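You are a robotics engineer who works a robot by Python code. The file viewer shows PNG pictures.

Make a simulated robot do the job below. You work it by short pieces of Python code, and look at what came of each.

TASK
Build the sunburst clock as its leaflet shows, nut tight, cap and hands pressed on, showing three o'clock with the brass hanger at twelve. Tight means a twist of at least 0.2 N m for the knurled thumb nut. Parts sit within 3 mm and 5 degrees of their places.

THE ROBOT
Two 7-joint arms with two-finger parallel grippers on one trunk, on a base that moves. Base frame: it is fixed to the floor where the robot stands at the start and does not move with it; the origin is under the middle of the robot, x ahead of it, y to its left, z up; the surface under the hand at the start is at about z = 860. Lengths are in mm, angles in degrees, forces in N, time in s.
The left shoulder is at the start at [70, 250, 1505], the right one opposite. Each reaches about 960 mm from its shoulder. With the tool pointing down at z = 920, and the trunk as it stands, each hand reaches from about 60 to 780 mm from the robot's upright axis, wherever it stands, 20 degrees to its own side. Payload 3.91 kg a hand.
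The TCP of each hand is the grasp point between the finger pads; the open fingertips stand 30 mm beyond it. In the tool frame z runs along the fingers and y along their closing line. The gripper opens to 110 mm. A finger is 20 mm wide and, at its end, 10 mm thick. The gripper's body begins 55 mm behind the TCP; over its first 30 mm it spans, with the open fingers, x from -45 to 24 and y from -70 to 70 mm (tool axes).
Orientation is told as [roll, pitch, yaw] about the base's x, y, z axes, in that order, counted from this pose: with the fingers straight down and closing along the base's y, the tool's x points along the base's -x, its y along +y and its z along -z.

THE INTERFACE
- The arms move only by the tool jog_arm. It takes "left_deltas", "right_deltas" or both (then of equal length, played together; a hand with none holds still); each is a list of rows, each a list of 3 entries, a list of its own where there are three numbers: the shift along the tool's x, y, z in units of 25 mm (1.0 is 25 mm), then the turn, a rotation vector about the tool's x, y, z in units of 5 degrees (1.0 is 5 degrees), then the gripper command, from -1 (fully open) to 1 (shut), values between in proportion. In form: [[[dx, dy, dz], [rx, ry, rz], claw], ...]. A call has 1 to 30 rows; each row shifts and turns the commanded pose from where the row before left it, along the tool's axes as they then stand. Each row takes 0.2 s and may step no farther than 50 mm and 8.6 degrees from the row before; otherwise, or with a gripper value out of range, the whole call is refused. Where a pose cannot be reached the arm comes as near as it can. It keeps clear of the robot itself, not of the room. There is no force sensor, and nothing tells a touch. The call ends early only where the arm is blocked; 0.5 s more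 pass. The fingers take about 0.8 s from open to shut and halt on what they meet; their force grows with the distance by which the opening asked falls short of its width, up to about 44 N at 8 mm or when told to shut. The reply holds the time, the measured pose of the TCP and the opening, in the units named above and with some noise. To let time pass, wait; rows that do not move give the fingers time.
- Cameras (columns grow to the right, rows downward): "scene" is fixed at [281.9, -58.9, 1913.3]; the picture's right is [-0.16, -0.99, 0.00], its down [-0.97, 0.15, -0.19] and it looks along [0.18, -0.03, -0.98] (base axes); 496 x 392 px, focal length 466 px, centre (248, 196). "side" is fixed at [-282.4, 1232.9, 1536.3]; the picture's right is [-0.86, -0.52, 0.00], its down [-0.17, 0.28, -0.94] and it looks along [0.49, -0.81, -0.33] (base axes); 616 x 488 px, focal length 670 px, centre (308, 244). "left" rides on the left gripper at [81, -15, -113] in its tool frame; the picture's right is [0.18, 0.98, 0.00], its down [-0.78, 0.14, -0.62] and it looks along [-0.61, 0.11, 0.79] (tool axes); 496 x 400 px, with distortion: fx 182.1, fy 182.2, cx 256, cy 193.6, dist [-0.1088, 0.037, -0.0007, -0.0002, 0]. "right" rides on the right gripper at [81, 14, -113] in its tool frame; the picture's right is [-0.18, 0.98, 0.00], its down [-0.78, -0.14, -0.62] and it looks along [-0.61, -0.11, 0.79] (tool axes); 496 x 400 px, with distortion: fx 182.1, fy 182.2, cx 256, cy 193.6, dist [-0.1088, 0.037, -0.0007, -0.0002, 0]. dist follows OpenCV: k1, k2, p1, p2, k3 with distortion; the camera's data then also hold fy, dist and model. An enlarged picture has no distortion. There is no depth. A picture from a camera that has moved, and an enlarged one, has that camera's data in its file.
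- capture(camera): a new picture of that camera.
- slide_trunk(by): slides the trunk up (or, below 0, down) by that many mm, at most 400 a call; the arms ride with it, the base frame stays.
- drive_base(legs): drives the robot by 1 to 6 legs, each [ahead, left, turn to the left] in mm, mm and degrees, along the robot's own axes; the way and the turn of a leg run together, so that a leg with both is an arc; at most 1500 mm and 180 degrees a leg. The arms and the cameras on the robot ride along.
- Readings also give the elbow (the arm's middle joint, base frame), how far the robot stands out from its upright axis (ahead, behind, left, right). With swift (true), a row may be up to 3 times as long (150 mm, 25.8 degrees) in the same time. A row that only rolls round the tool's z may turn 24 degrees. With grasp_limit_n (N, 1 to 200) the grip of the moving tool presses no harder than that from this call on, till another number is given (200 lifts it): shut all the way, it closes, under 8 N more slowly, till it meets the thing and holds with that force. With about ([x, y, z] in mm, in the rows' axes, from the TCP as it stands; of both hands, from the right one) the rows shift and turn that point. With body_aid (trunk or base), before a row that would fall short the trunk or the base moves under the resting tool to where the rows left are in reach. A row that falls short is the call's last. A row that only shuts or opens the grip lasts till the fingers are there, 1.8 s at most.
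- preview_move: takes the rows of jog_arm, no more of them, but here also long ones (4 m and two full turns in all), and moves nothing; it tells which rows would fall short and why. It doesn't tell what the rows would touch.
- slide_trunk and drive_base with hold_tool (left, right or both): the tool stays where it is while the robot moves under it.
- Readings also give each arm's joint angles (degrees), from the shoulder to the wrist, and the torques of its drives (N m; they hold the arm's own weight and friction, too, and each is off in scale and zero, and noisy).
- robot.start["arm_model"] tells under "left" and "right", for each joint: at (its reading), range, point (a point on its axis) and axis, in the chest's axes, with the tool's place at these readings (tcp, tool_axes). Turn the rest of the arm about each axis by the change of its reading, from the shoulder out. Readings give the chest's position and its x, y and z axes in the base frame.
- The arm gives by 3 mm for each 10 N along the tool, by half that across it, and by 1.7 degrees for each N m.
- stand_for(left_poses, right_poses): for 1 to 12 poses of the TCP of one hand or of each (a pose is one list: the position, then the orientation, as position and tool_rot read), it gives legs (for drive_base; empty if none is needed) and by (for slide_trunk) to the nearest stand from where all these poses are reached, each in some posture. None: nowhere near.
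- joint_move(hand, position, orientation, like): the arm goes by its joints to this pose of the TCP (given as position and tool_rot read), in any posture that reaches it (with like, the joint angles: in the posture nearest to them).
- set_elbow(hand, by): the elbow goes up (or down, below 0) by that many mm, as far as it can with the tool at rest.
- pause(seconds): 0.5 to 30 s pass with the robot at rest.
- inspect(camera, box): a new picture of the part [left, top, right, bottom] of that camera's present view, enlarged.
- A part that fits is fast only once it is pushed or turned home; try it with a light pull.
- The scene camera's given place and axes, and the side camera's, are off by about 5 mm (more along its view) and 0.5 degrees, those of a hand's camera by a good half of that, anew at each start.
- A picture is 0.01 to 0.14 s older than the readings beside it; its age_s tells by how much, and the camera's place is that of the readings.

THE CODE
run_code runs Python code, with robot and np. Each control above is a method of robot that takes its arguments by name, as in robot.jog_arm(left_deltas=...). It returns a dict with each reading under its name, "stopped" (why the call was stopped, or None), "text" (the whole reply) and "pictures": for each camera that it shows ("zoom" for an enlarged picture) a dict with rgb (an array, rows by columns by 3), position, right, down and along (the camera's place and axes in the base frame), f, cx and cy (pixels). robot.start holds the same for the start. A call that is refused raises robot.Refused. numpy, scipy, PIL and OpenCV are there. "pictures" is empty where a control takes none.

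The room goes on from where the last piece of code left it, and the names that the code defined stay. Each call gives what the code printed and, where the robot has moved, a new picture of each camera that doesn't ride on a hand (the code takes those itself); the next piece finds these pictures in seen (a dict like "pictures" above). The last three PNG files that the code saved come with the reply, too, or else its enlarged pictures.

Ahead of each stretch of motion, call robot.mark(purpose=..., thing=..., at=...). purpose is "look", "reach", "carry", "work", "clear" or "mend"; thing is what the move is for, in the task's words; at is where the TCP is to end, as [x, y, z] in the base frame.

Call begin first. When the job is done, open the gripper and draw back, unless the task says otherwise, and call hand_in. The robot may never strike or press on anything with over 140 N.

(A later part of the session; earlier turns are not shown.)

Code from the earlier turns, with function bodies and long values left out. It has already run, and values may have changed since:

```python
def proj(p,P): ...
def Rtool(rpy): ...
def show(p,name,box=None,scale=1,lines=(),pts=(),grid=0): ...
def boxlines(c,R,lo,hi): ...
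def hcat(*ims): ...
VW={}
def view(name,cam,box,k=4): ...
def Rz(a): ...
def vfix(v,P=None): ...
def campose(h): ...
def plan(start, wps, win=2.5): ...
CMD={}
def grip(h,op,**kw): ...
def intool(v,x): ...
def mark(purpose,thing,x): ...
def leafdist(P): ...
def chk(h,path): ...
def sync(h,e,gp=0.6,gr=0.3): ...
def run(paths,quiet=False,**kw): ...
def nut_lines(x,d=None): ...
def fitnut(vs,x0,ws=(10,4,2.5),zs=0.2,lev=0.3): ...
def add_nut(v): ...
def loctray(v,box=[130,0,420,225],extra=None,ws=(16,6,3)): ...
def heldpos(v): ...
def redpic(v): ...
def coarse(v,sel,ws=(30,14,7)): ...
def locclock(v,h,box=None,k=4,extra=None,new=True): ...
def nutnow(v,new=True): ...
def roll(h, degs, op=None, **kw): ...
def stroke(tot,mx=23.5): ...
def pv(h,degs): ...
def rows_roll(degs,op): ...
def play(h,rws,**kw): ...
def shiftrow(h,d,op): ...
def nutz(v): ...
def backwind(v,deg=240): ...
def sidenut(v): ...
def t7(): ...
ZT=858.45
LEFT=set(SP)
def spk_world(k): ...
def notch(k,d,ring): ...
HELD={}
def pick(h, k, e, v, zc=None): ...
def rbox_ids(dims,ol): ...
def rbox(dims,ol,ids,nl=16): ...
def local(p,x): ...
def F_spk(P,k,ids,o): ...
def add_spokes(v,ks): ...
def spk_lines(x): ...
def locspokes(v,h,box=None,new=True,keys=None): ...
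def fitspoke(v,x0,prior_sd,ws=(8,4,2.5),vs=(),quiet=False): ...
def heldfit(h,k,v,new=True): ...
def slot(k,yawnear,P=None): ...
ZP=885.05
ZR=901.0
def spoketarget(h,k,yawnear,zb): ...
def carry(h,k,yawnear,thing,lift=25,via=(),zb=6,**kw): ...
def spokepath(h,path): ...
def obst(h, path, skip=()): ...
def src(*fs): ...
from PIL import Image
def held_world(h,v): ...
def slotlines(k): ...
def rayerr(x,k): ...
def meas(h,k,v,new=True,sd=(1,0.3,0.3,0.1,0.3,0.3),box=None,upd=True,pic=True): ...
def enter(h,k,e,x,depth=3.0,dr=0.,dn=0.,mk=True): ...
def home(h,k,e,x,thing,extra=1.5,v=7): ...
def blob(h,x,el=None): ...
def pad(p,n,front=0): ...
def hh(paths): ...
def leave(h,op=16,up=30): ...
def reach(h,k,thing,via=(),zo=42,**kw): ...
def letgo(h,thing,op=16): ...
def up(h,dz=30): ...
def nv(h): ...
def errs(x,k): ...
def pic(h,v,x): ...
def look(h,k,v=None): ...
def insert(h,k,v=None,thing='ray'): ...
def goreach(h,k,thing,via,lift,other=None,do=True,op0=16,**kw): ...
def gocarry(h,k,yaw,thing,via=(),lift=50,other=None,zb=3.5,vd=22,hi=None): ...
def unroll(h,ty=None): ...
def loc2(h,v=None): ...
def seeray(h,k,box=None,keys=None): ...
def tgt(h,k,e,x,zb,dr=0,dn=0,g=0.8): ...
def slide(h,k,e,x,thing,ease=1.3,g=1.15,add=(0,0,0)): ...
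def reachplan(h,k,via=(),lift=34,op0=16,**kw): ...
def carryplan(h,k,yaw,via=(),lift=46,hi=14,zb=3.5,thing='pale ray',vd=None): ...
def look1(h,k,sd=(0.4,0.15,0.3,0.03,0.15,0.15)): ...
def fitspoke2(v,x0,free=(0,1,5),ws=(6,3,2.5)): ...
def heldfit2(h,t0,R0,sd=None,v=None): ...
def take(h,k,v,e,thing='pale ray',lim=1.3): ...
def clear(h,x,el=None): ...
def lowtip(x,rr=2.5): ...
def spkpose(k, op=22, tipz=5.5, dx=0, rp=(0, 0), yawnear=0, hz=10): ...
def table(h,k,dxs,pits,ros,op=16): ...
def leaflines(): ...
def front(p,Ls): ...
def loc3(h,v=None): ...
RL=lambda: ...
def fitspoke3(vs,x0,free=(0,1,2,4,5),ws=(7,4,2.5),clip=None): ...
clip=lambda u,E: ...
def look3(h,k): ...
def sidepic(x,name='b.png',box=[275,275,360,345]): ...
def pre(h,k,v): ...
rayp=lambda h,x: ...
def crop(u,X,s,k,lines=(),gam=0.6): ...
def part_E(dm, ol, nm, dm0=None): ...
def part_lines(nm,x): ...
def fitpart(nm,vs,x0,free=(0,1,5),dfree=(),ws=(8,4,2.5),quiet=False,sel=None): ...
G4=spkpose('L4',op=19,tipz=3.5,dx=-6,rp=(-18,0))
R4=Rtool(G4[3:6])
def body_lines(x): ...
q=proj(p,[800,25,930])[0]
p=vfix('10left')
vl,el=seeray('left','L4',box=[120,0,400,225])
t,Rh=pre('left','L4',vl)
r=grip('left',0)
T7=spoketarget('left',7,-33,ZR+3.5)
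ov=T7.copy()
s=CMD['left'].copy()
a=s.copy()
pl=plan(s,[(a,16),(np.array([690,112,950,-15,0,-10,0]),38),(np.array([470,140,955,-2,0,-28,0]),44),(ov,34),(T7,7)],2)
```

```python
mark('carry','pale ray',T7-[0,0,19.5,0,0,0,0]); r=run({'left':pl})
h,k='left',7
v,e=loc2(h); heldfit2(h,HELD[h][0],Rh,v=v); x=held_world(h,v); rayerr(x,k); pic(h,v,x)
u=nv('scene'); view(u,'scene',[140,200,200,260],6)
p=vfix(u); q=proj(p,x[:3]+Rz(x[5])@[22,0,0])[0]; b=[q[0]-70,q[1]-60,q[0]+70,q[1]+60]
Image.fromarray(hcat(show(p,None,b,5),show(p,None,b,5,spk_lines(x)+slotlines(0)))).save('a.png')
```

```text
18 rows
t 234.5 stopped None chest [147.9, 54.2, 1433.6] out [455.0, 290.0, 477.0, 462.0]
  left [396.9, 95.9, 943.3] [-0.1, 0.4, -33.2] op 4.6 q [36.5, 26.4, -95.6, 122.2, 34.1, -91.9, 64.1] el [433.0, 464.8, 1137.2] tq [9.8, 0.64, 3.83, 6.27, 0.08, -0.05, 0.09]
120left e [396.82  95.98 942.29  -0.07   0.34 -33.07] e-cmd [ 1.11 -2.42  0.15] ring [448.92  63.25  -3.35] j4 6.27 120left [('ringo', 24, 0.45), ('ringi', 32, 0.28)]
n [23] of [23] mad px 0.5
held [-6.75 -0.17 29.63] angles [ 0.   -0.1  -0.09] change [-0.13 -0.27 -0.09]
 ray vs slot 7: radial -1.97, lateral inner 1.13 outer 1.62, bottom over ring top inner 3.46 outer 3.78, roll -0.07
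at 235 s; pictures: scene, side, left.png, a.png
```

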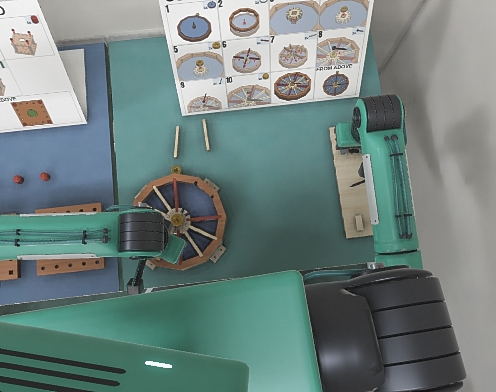

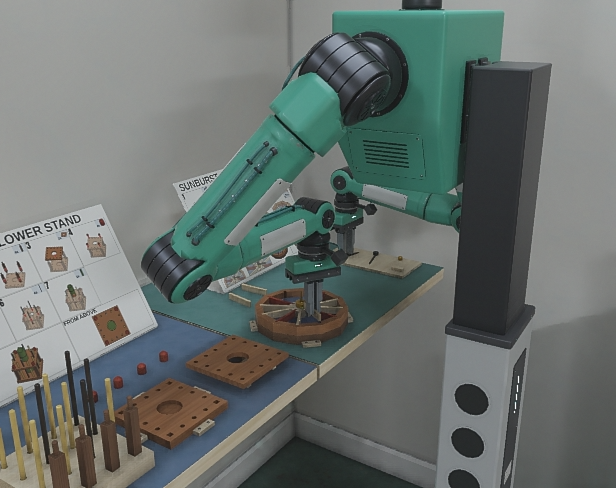

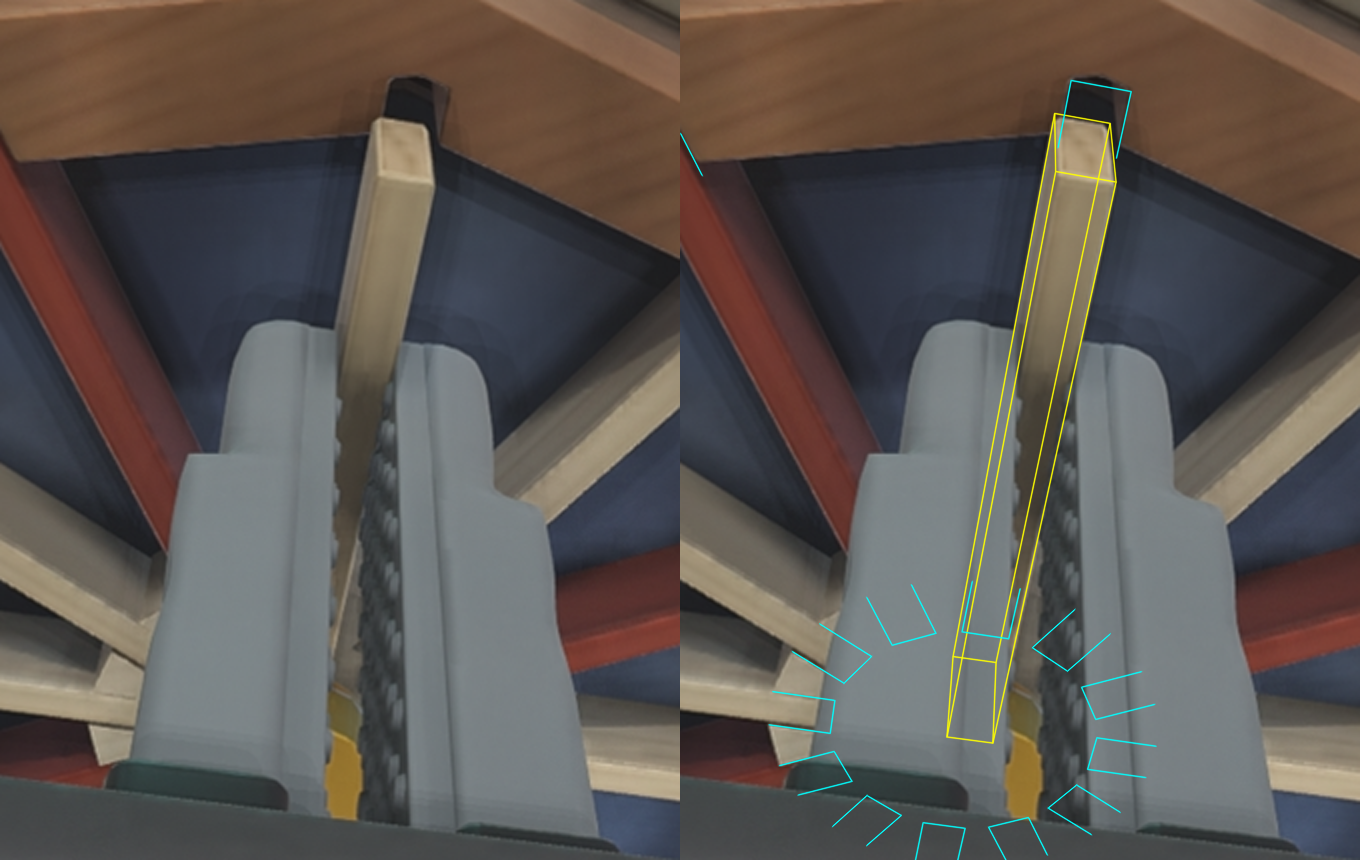

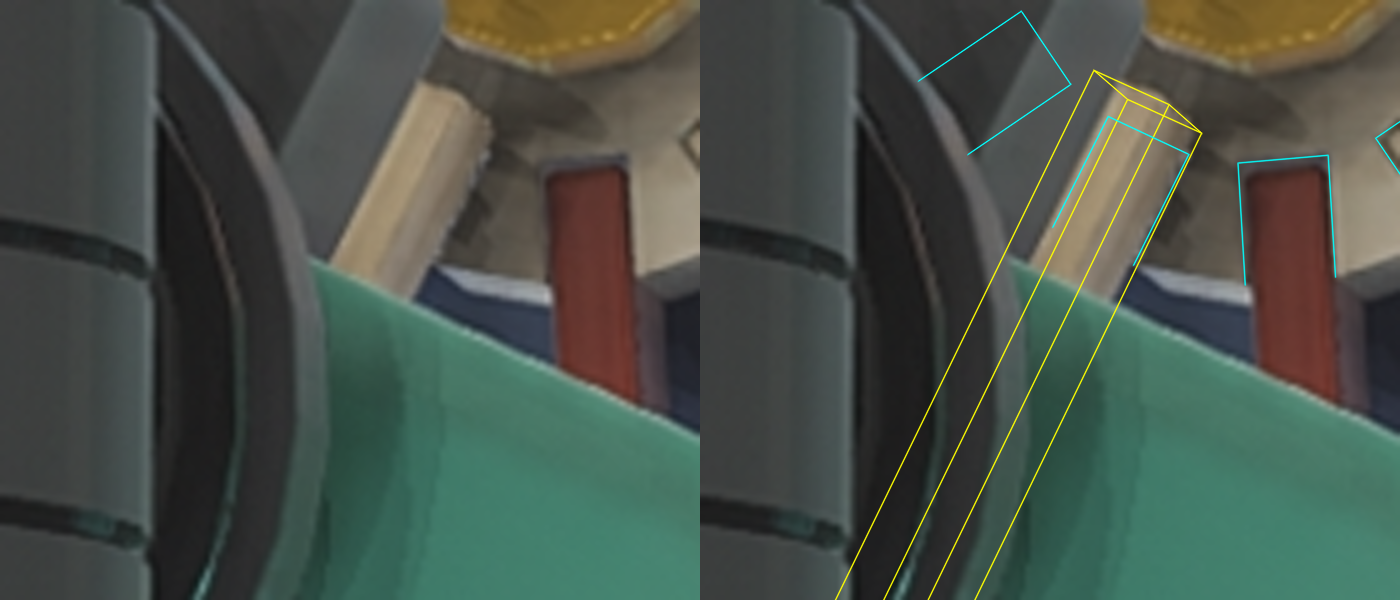

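```python
for fr in((0,1,3),(0,1,3,5),(0,1,2,3)):
    x1,d=fitspoke2(v,x,free=fr,ws=(4,3,2.5)) if False else fitspoke3([v],x,free=fr,ws=(4,3,2.5)); print(fr,d); rayerr(x1,k)
x1,d=fitspoke3([v],x,free=(0,1,3),ws=(4,3,2.5)); HELD[h]=intool(v,x1); print(HELD[h][0])
v,e,x=insert(h,k,v,'pale ray')
```

```text
n [23] of [23] mad px 0.07
(0, 1, 3) [ 0.01  0.02 -1.23]
 ray vs slot 7: radial -1.98, lateral inner 1.28 outer 1.76, bottom over ring top inner 3.46 outer 3.79, roll -1.29
n [23] of [23] mad px 0.05
(0, 1, 3, 5) [ 0.    0.09 -1.24  0.12]
 ray vs slot 7: radial -1.97, lateral inner 1.14 outer 1.78, bottom over ring top inner 3.46 outer 3.79, roll -1.30
n [23] of [23] mad px 0.08
(0, 1, 2, 3) [-0.93 -0.24  2.71 -0.66]
 ray vs slot 7: radial -1.05, lateral inner 1.47 outer 1.96, bottom over ring top inner 6.18 outer 6.50, roll -0.72
n [23] of [23] mad px 0.07
[-6.75 -0.15 29.63]
120left e [396.82  95.98 942.29  -0.07   0.34 -33.07] e-cmd [ 1.11 -2.42  0.15] ring [448.92  63.25  -3.35] j4 6.27 120left [('ringo', 24, 0.45), ('ringi', 32, 0.28)]
 ray vs slot 7: radial -1.98, lateral inner 1.28 outer 1.76, bottom over ring top inner 3.46 outer 3.79, roll -1.29
122left e [394.71  98.69 939.54   0.71  -0.05 -33.56] e-cmd [-0.04 -1.36 -0.25] ring [448.92  63.25  -3.35] j4 6.39 122left [('ringo', 24, 0.45), ('ringi', 32, 0.28)]
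 ray vs slot 7: radial 1.02, lateral inner 0.06 outer -0.11, bottom over ring top inner 1.02 outer 0.82, roll -0.51
123left e [395.16  98.14 935.61   0.58  -0.07 -33.53] e-cmd [-0.22 -1.25 -0.27] ring [448.92  63.25  -3.35] j4 6.0 123left [('ringo', 24, 0.56), ('ringi', 32, 0.21)]
 ray vs slot 7: radial 0.33, lateral inner 0.33 outer 0.21, bottom over ring top inner -2.90 outer -3.11, roll -0.65
t 237.2 stopped None chest [147.7, 53.8, 1433.8] out [455.0, 290.0, 479.0, 462.0]
  left [394.6, 98.3, 923.9] [0.4, 0.0, -33.9] op 4.6 q [35.5, 26.7, -96.8, 120.2, 31.9, -89.9, 63.1] el [422.6, 464.7, 1136.5] tq [8.45, 3.96, 2.37, 3.71, -0.02, -0.83, 0.09]
124left e [394.76  98.8  924.02   0.52  -0.02 -33.65] e-cmd [-0.63 -0.58  2.57] ring [448.92  63.25  -3.35] j4 3.71 124left [('ringo', 19, 0.72), ('ringi', 32, 0.3)]
 ray vs slot 7: radial 1.07, lateral inner 0.12 outer -0.15, bottom over ring top inner -14.54 outer -14.68, roll -0.70
at 237 s; pictures: scene, side, left.png
```

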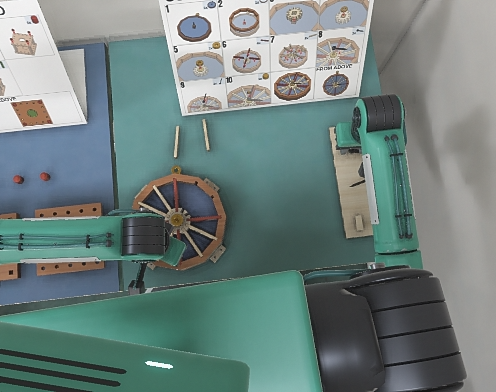

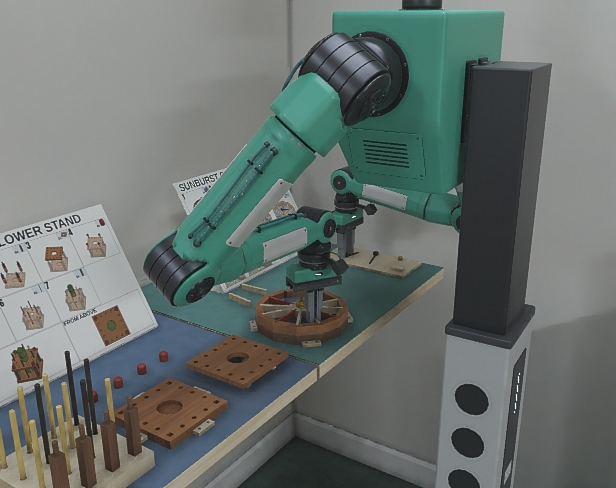

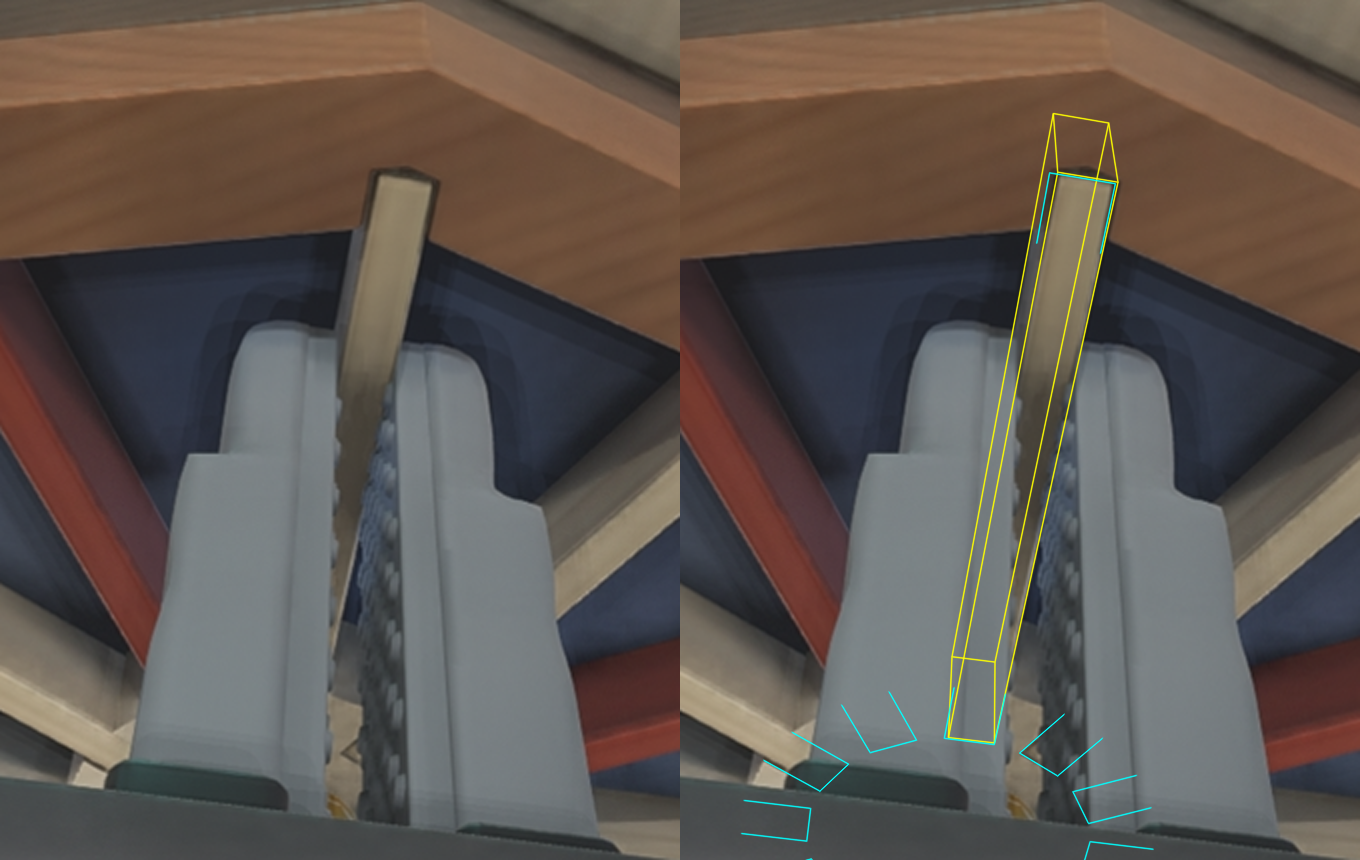

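```python
letgo('left','pale ray',op=15)
v,e=loc2('left'); c,y,u_=slot(7,-33); xs=np.array([*c,ZP+8,0,0,y]); pic('left',v,xs)
u=sidepic(xs,box=[270,285,350,345])
```

```text
opened 14.7
125left e [394.99 100.38 921.25   0.93   0.37 -33.08] e-cmd [-0.4   1.   -0.19] ring [448.92  63.25  -3.35] j4 6.58 125left [('ringo', 18, 0.73), ('ringi', 32, 0.27)]
at 238 s; pictures: scene, side, left.png, b.png
```

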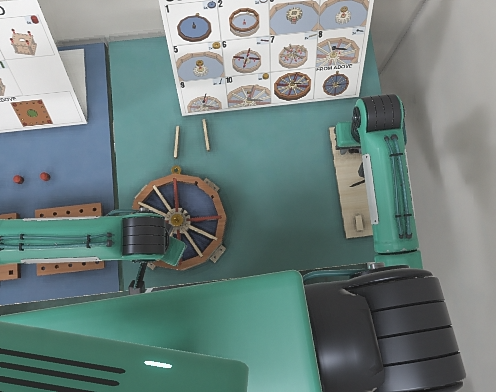

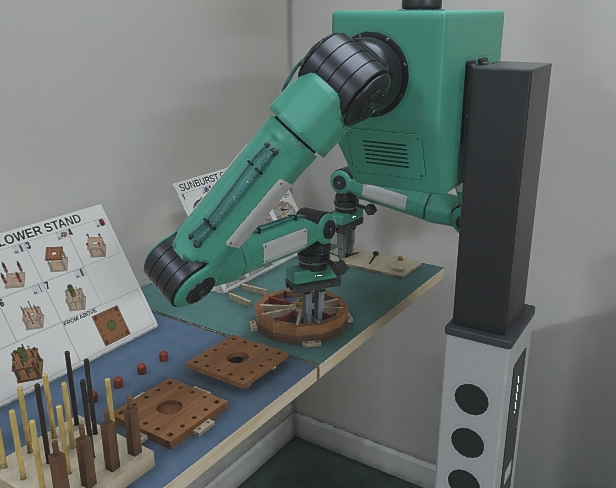

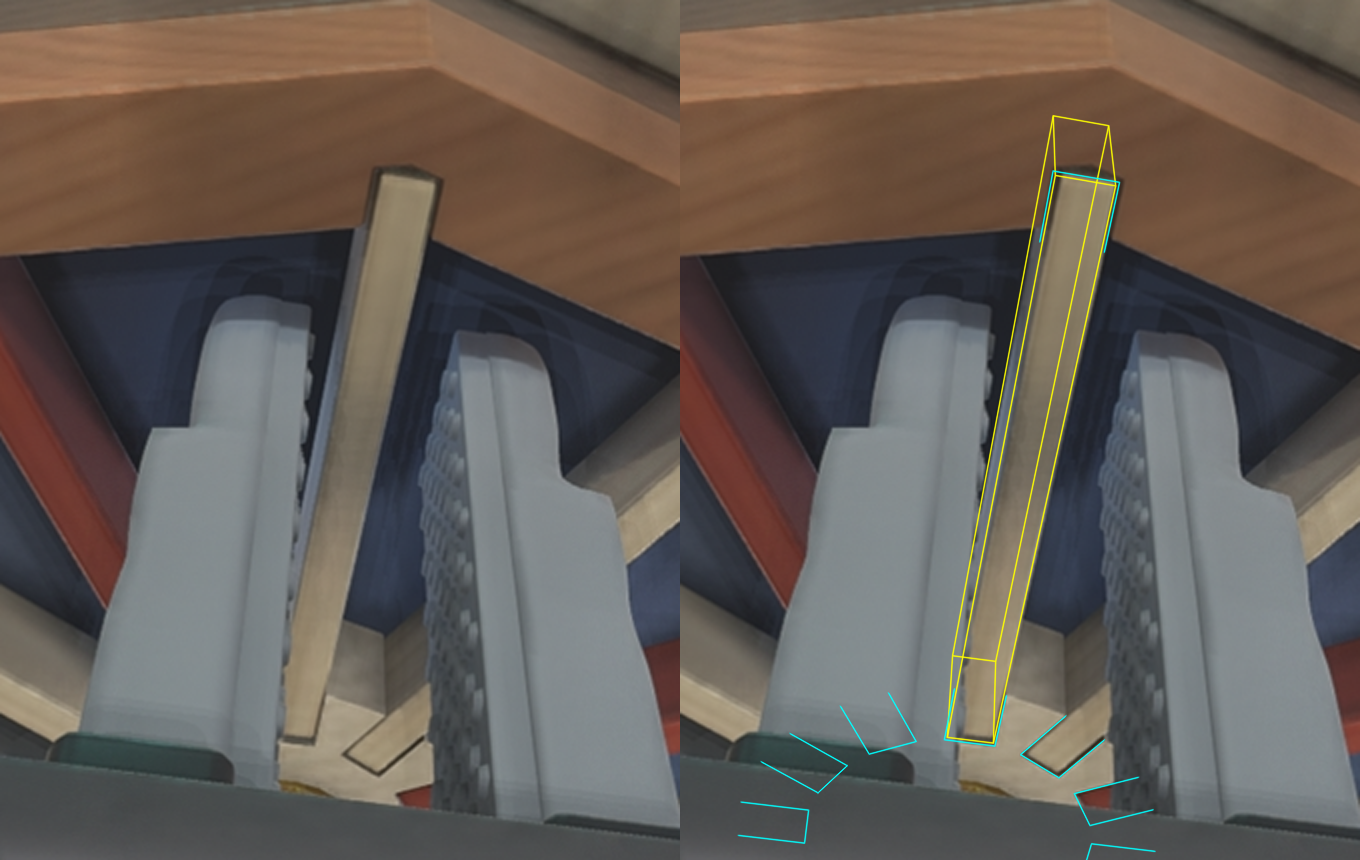

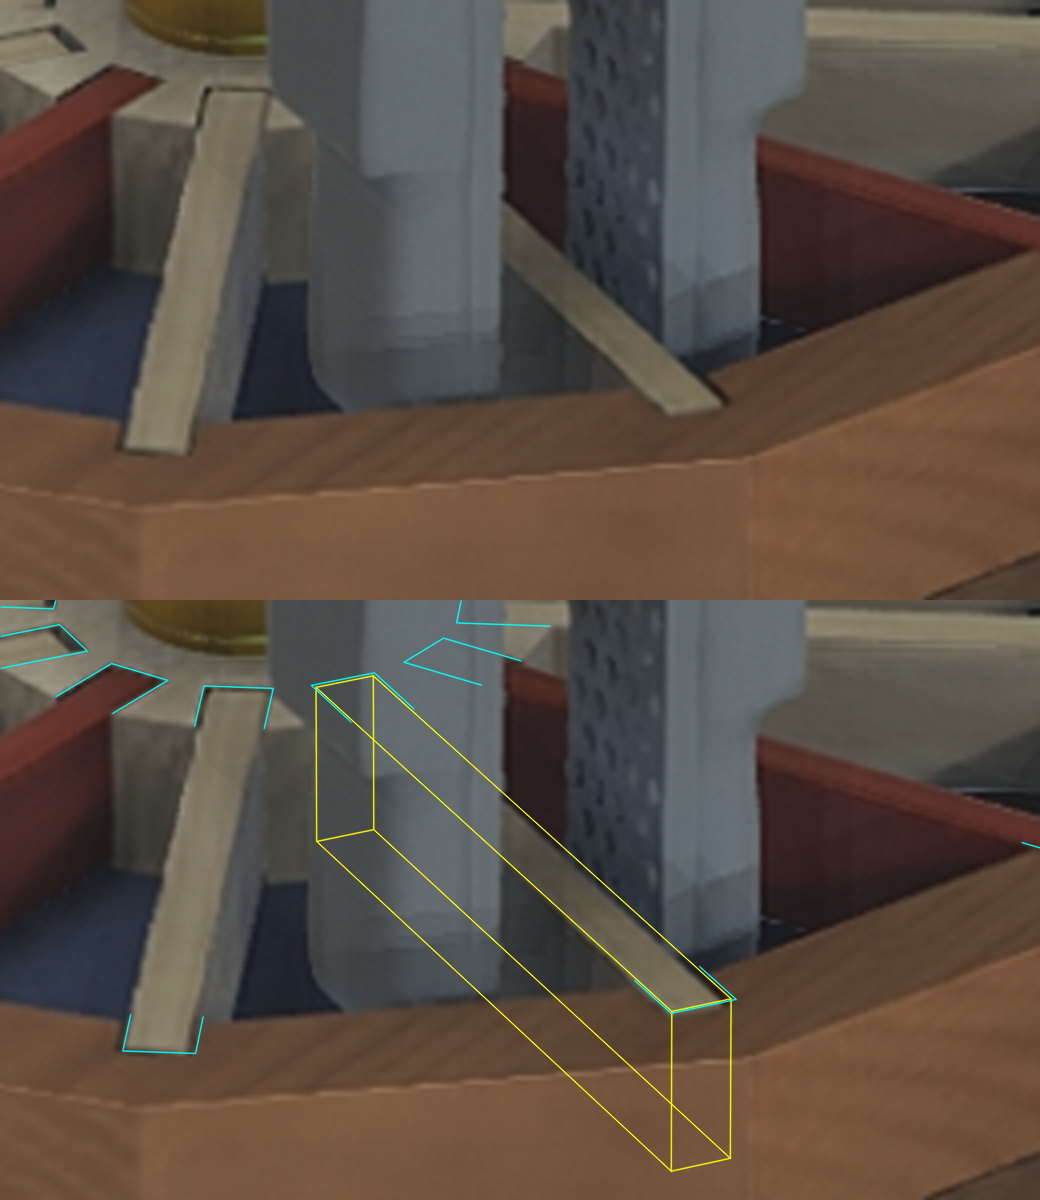

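```python
sync('left',e,0.6,0.3)
pl=reachplan('left','L5',via=[(np.array([470,110,956,0,0,-26,18]),42)],lift=36,op0=15,tipz=5.5,dx=2)
mark('reach','pale ray',pl[-1]); r=run({'left':pl})
vl,el=seeray('left','L5',box=[120,0,400,225])
R=Rtool(el[3:6]); t=R.T@(spk_world('L5')[:3]-el[:3])
if abs(t[1])<4.5: take('left','L5',vl,el)
pl=carryplan('left',1,-33); print(pl.round(0))
```

```text
tracking error [-0.4   1.   -0.19  0.21  0.35  0.54]
left elbow y [467. 467. 470. 476. 475. 462. 445. 425. 404. 391. 386. 383. 382. 381.] 
  end q [ 44.  14. -81.  83.  46. -82.  57.] swivel 61.0 q min [ 36.  14. -97.  83.  32. -93.  57.] max [ 46.  28. -80. 123.  48. -82.  64.]
  clear {'fing': 52, 'body': 59, 'hull': 61, 'flange': 80, 'cam': 142, 'wrist': 92, 'arm': 125} lowest tip 864.0
  over {'ring': 5.9, 'hanger': 30.9}
14 rows
t 241.0 stopped None chest [148.5, 53.9, 1434.6] out [541.0, 290.0, 397.0, 462.0]
  left [635.3, 44.0, 897.1] [0.2, 0.0, -12.2] op 21.7 q [44.3, 13.7, -81.4, 83.4, 46.0, -81.9, 57.4] el [494.2, 380.5, 1154.5] tq [15.96, -1.82, 5.06, 4.85, -0.15, 0.02, 0.13]
127left est [636.13  44.18 896.85   0.19  -0.   -12.18  22.  ] sd [0.09 0.11 0.04 0.08 0.06 0.12] e-cmd [-0.88 -1.21  0.9   0.19 -0.   -0.41]
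127left [('L5', 36, 0.19), ('L6', 28, 0.23)]
ray in tool [ 1.4   1.25 30.4 ] tip 6.3978509756314
left before grip [ 1.4   1.25 30.4 ] skew 0.41
opening 4.8
n [31] of [31] mad px 0.2
held [ 1.58  0.04 30.4 ] angles [-0.    0.   -0.23] change [-0.18 -0.06 -0.23]
  tracking error [-0.88 -1.21  0.9   0.19 -0.   -0.41]
left elbow y [382. 384. 388. 392. 398. 402. 403. 402. 402. 402. 402.] 
  end q [ 43.  17. -90. 107.  43. -90.  57.] swivel 59.0 q min [ 43.  14. -90.  84.  43. -91.  57.] max [ 46.  17. -80. 107.  48. -82.  59.]
  clear {'fing': 53, 'body': 61, 'hull': 63, 'flange': 83, 'cam': 144, 'wrist': 94, 'arm': 127} lowest tip 864.4
  over {'hanger': 27.7, 'ring': 3.5, 'nut': -7.5}
[[637.  45. 896.   0.  -0. -12.   0.]
 [637.  45. 900.   0.  -0. -12.   0.]
 [637.  45. 912.   0.  -0. -12.   0.]
 [636.  45. 928.   0.  -0. -12.   0.]
 [624.  44. 941.   0.  -0. -14.   0.]
 [596.  41. 947.   0.  -0. -18.   0.]
 [560.  37. 950.   0.  -0. -23.   0.]
 [526.  34. 954.   0.  -0. -28.   0.]
 [504.  31. 954.   0.  -0. -32.   0.]
 [498.  31. 949.  -0.  -0. -33.   0.]
 [498.  31. 944.  -0.  -0. -33.   0.]
 [498.  31. 943.  -0.  -0. -33.   0.]]
at 242 s; pictures: scene, side, left2.png, left.png
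```

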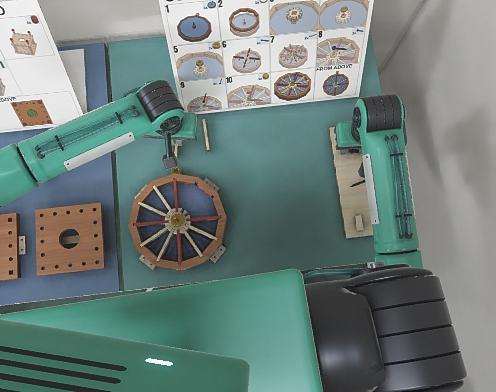

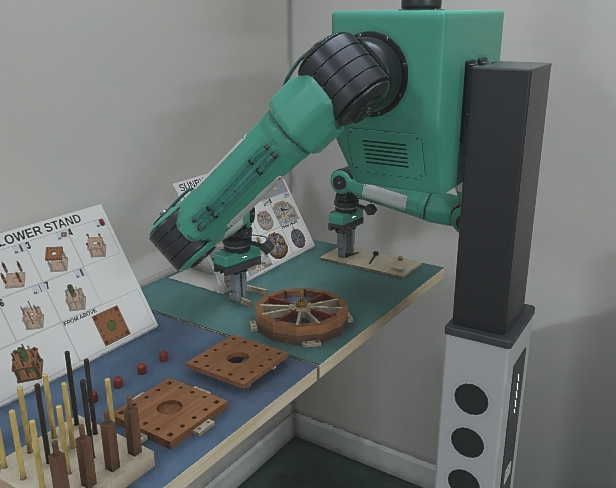

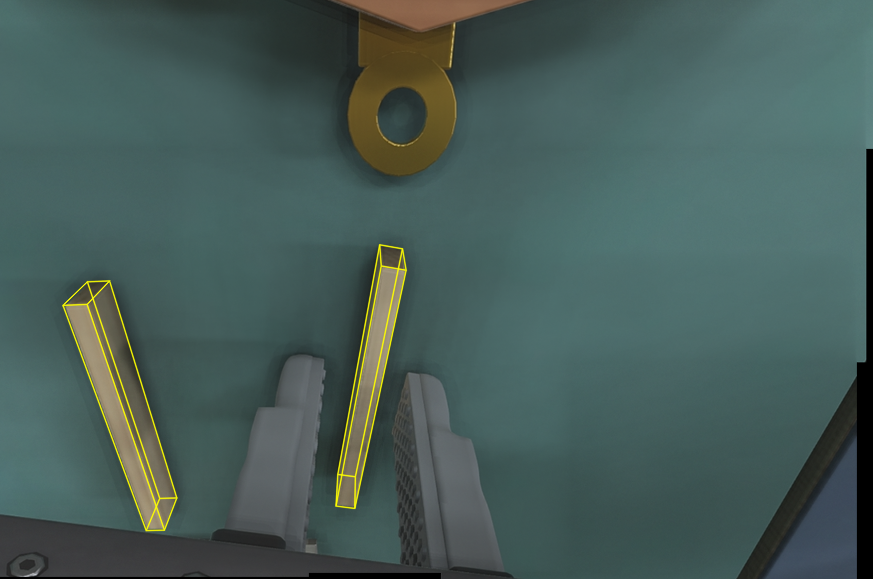

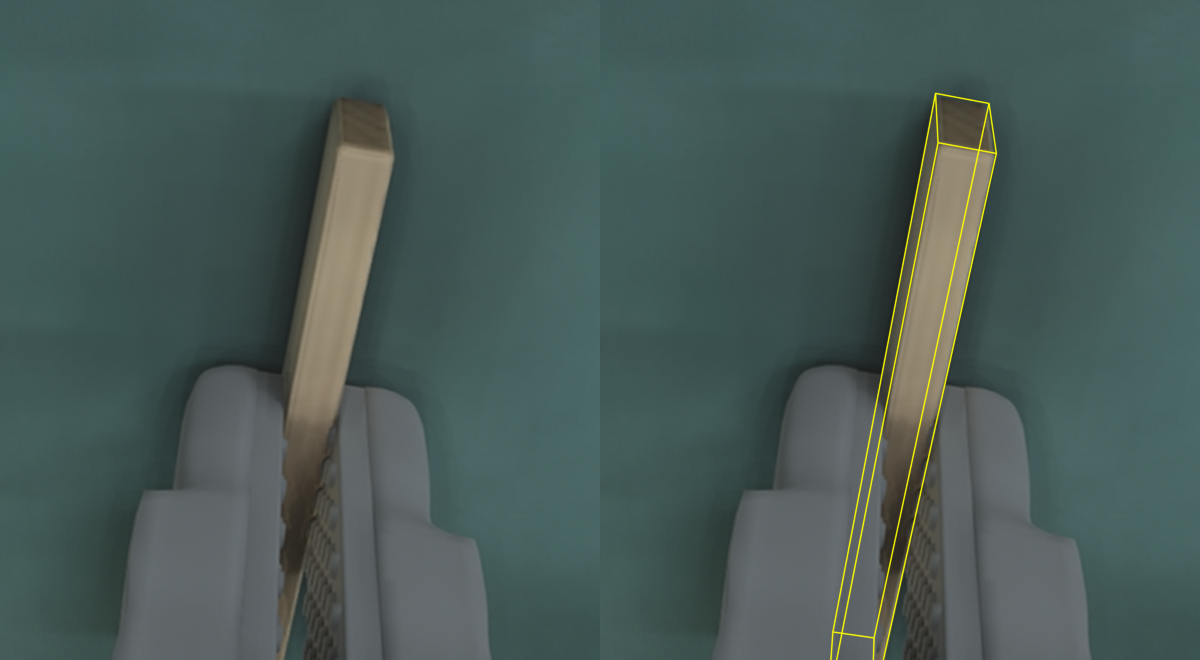

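```python
unroll('left'); HELD['left'][0][1]=0.08
pl=carryplan('left',1,-33,lift=49); r=run({'left':pl},quiet=True)
v,e,x=look('left',1); E=errs(x,1)
if np.abs(E[:3]).max()<3.5 and E[3:].min()>0.3: v,e,x=insert('left',1,v,'pale ray')
```

```text
held angles [-0.    0.   -0.23] t [ 1.58  0.04 30.4 ]
left elbow y [382. 384. 388. 392. 397. 402. 403. 402. 402. 402. 401.] 
  end q [ 43.  17. -90. 107.  43. -90.  57.] swivel 59.0 q min [ 43.  14. -90.  84.  43. -91.  57.] max [ 46.  17. -80. 107.  48. -82.  59.]
  clear {'fing': 53, 'body': 61, 'hull': 63, 'flange': 83, 'cam': 144, 'wrist': 94, 'arm': 127} lowest tip 864.4
  over {'hanger': 28.5, 'ring': 3.5, 'nut': -7.5}
129left e [498.79  30.82 942.92  -0.09   0.25 -32.41] e-cmd [1.23 0.01 0.02] ring [448.72  63.28  -3.49] j4 5.74 129left [('ringo', 51, 0.1), ('hub', 36, 0.08)]
 ray vs slot 1: radial 0.94, lateral inner 0.36 outer 1.15, bottom over ring top inner 3.69 outer 3.35, roll -0.09
129left e [498.77  30.74 942.88  -0.11   0.3  -32.49] e-cmd [ 1.21 -0.07 -0.03] ring [448.66  63.29  -3.59] j4 5.74 129left [('ringo', 51, 0.1), ('hub', 36, 0.05)]
 ray vs slot 1: radial 0.97, lateral inner 0.32 outer 1.20, bottom over ring top inner 3.68 outer 3.29, roll -0.11
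130left e [497.25  30.33 941.03   0.09  -0.08 -33.01] e-cmd [ 0.84 -0.44  0.31] ring [448.67  63.31  -3.64] j4 5.32 130left [('ringo', 50, 0.1), ('hub', 36, 0.06)]
 ray vs slot 1: radial 0.17, lateral inner -0.37 outer -0.09, bottom over ring top inner 1.58 outer 1.68, roll 0.09
131left e [496.85  30.85 936.41   0.1   -0.02 -33.54] e-cmd [ 0.4  -0.15  0.32] ring [448.62  63.28  -3.68] j4 5.3 131left [('ringo', 49, 0.07), ('hub', 36, 0.07)]
 ray vs slot 1: radial -0.47, lateral inner 0.20 outer -0.09, bottom over ring top inner -3.00 outer -2.98, roll 0.10
t 246.7 stopped None chest [148.0, 53.9, 1434.5] out [455.0, 290.0, 402.0, 462.0]
  left [496.2, 29.1, 922.7] [0.1, 0.1, -33.6] op 4.8 q [41.9, 16.5, -90.8, 104.1, 41.6, -87.8, 55.4] el [476.8, 400.9, 1143.6] tq [12.5, -0.39, 4.58, 5.14, -0.03, -0.07, 0.06]
132left e [497.24  30.34 923.77   0.1    0.09 -33.59] e-cmd [ 0.8  -0.66  2.14] ring [448.62  63.21  -3.72] j4 5.14 132left [('ringo', 46, 0.09), ('hub', 36, 0.07)]
 ray vs slot 1: radial 0.05, lateral inner 0.02 outer -0.20, bottom over ring top inner -15.56 outer -15.69, roll 0.10
at 247 s; pictures: scene, side, left.png
```

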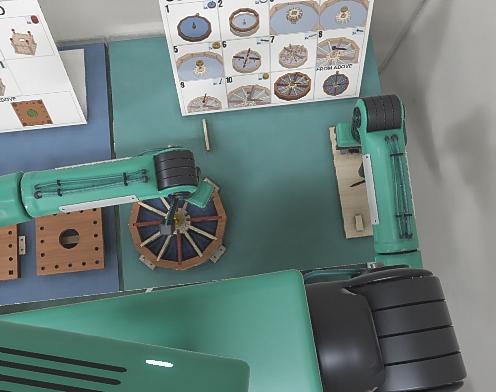

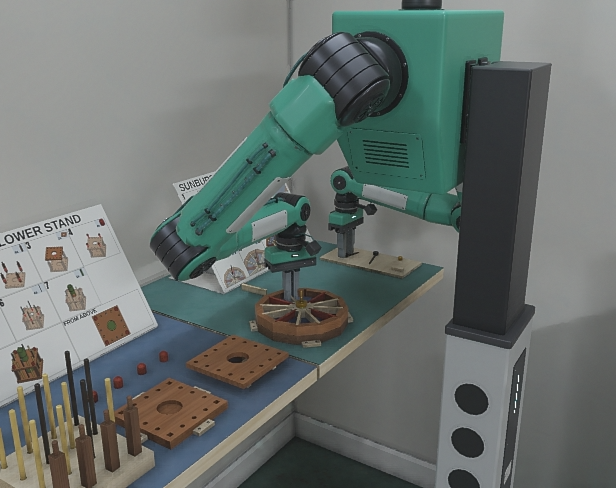

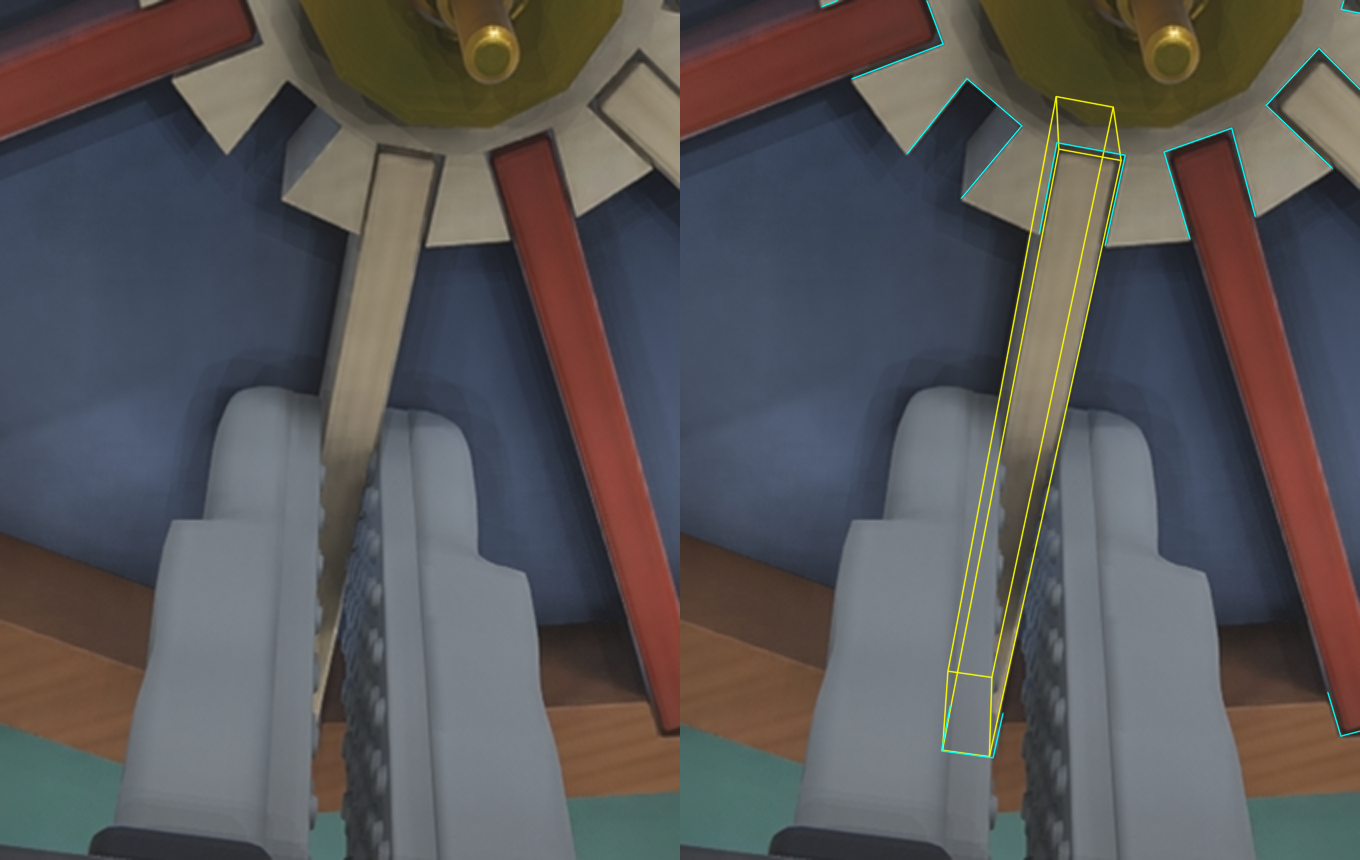

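```python
sync('left',e,0.5,0.3)
pl=reachplan('left','L6',lift=35,op0=15,tipz=5,dx=1); hh({'left':pl})
letgo('left','pale ray',op=15); mark('reach','pale ray',pl[-1]); r=run({'left':pl})
vl,el=seeray('left','L6',box=[120,0,400,225])
R=Rtool(el[3:6]); t=R.T@(spk_world('L6')[:3]-el[:3])
if abs(t[1])<4.5: take('left','L6',vl,el)
unroll('left')
pl=carryplan('left',2,-63,lift=49); hh({'left':pl}); print(pl.round(0))
```

```text
tracking error [ 0.8  -0.66  2.14  0.09  0.28 -0.12]
left elbow y [400. 401. 397. 386. 370. 353. 333. 320. 316. 313. 312. 311.] 
  end q [ 43.   4. -79.  74.  43. -83.  68.] swivel 54.0 q min [ 42.   4. -91.  74.  42. -91.  56.] max [ 45.  17. -78. 106.  45. -83.  70.]
  clear {'fing': 40, 'body': 49, 'hull': 49, 'flange': 71, 'cam': 132, 'wrist': 83, 'arm': 111} lowest tip 863.4
  over {'ring': 7.5, 'hanger': 32.5}
hand to hand [229 229 223 212 205 199 192 189 188 188 188 188]
opened 14.8
12 rows
t 250.6 stopped None chest [149.7, 52.7, 1433.5] out [550.0, 290.0, 330.0, 462.0]
  left [643.3, -24.3, 895.6] [-0.1, 0.0, 0.2] op 21.8 q [43.3, 3.8, -78.8, 73.9, 43.3, -83.0, 68.4] el [488.8, 311.9, 1144.5] tq [16.62, -4.32, 4.71, 5.04, 0.07, -0.12, 0.06]
133left est [644.16 -23.97 894.6   -0.02  -0.06   0.3   22.  ] sd [0.13 0.15 0.06 0.1  0.07 0.22] e-cmd [ 1.33 -0.71 -0.85 -0.02 -0.06  0.22]
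133left [('L6', 36, 0.14)]
ray in tool [ 2.36  0.73 28.14] tip 4.1478124351946235
left before grip [ 2.36  0.73 28.14] skew -0.22
opening 4.5
n [31] of [31] mad px 0.22
held [ 2.14 -0.   28.15] angles [0.   0.07 0.  ] change [ 0.21 -0.1   0.  ]
  tracking error [ 1.33 -0.71 -0.85 -0.02 -0.06  0.22]
held angles [0.   0.07 0.  ] t [ 2.14 -0.   28.15]
left elbow y [311. 313. 317. 322. 330. 339. 348. 355. 362. 367. 372. 375. 377. 377. 377. 377.] 
  end q [ 47.  13. -97. 106.  45. -87.  33.] swivel 64.0 q min [ 43.   4. -97.  74.  44. -89.  33.] max [ 48.  13. -78. 107.  47. -84.  70.]
  clear {'fing': 41, 'body': 51, 'hull': 50, 'flange': 73, 'cam': 133, 'wrist': 84, 'arm': 111} lowest tip 863.0
  over {'hanger': 28.5, 'ring': 3.5, 'nut': -7.5}
hand to hand [188 188 188 189 189 190 188 187 190 196 208 215 220 221 220 220]
[[643. -24. 895.  -0.  -0.   0.   0.]
 [643. -24. 899.  -0.  -0.   0.   0.]
 [643. -24. 911.  -0.  -0.   0.   0.]
 [643. -24. 928.  -0.  -0.   0.   0.]
 [638. -22. 941.  -0.  -0.  -2.   0.]
 [623. -20. 945.  -0.  -0.  -8.   0.]
 [604. -16. 946.  -0.  -0. -15.   0.]
 [585. -12. 948.  -0.  -0. -22.   0.]
 [567.  -8. 949.  -0.  -0. -29.   0.]
 [548.  -4. 950.  -0.  -0. -36.   0.]
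 [529.  -1. 951.  -0.  -0. -43.   0.]
 [510.   3. 952.  -0.  -0. -50.   0.]
 [491.   7. 954.  -0.  -0. -57.   0.]
 [478.   9. 952.  -0.  -0. -62.   0.]
 [475.  10. 947.   0.  -0. -64.   0.]
 [475.  10. 942.   0.  -0. -64.   0.]
 [475.  10. 941.   0.  -0. -64.   0.]]
at 251 s; pictures: scene, side, left2.png, left.png
```

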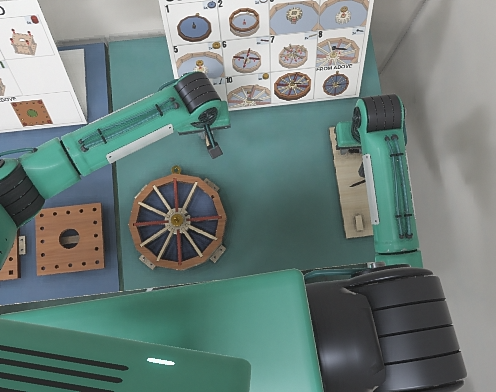

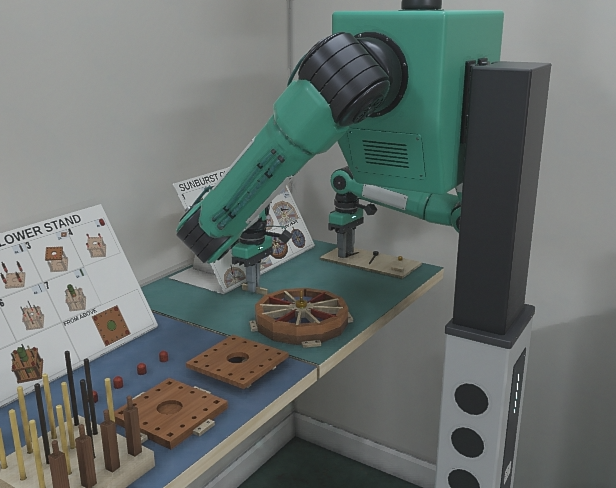

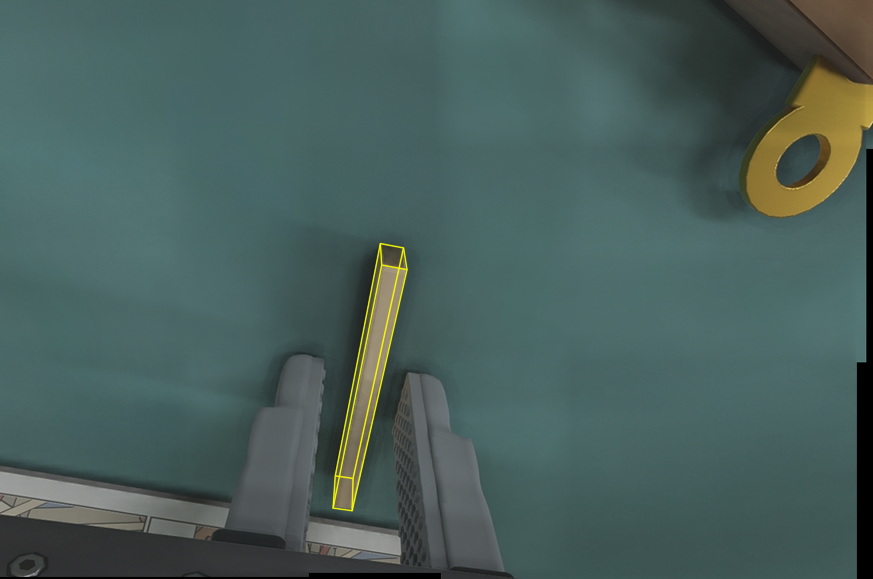

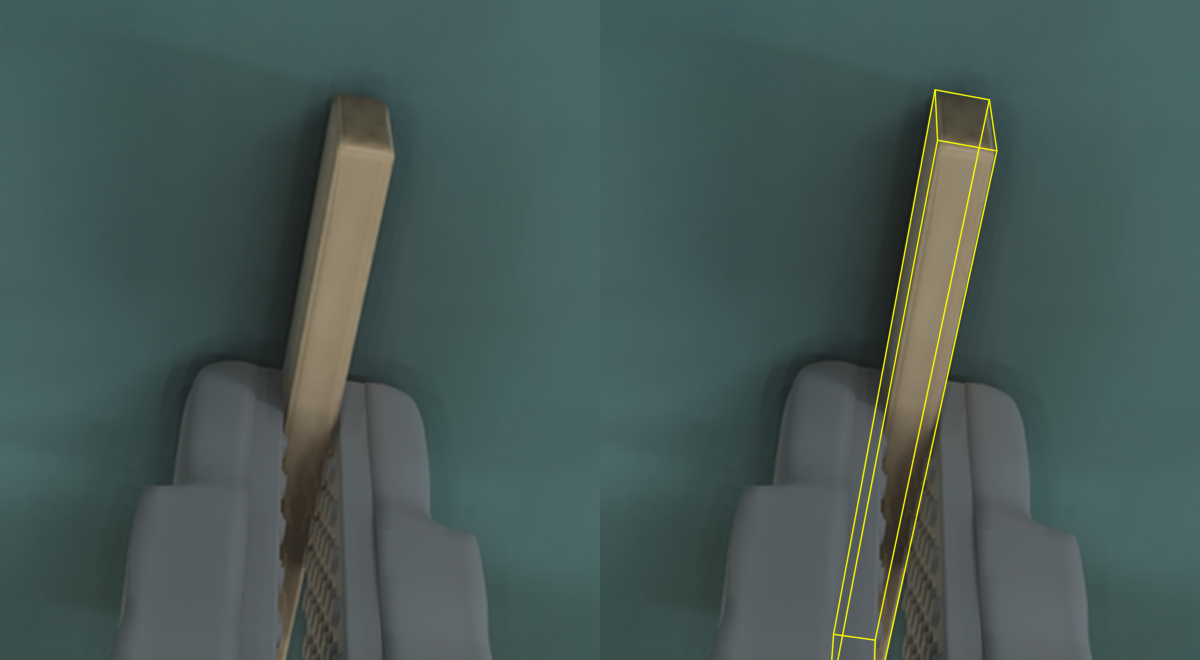

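```python
r=run({'left':pl},quiet=True)
v,e,x=look('left',2); E=errs(x,2)
if np.abs(E[:3]).max()<3.5 and E[3:].min()>0.3: v,e,x=insert('left',2,v,'pale ray')
```

```text
135left e [475.47  10.57 940.49  -0.21   0.07 -63.73] e-cmd [ 0.7   0.42 -0.16] ring [448.61  63.21  -3.74] j4 5.49 135left [('ringo', 50, 0.09), ('hub', 35, 0.05)]
 ray vs slot 2: radial -0.15, lateral inner 0.75 outer 0.66, bottom over ring top inner 3.44 outer 3.26, roll -0.21
135left e [475.46  10.57 940.49  -0.21   0.07 -63.74] e-cmd [ 0.69  0.42 -0.16] ring [448.61  63.22  -3.75] j4 5.49 135left [('ringo', 50, 0.08), ('hub', 35, 0.04)]
 ray vs slot 2: radial -0.15, lateral inner 0.75 outer 0.66, bottom over ring top inner 3.44 outer 3.26, roll -0.21
136left e [475.1   10.03 938.76   0.17  -0.18 -63.79] e-cmd [0.87 0.2  0.15] ring [448.65  63.16  -3.77] j4 5.34 136left [('ringo', 50, 0.09), ('hub', 36, 0.1)]
 ray vs slot 2: radial 0.29, lateral inner 0.46 outer 0.33, bottom over ring top inner 1.53 outer 1.68, roll 0.17
137left e [473.75  11.19 937.22   0.19   0.16 -63.8 ] e-cmd [-0.16  1.32  3.22] ring [448.68  63.16  -3.79] j4 3.16 137left [('ringo', 51, 0.09), ('hub', 36, 0.11)]
 ray vs slot 2: radial -1.56, lateral inner -0.21 outer -0.35, bottom over ring top inner 0.23 outer -0.07, roll 0.19
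at 256 s; pictures: scene, side, left.png
```

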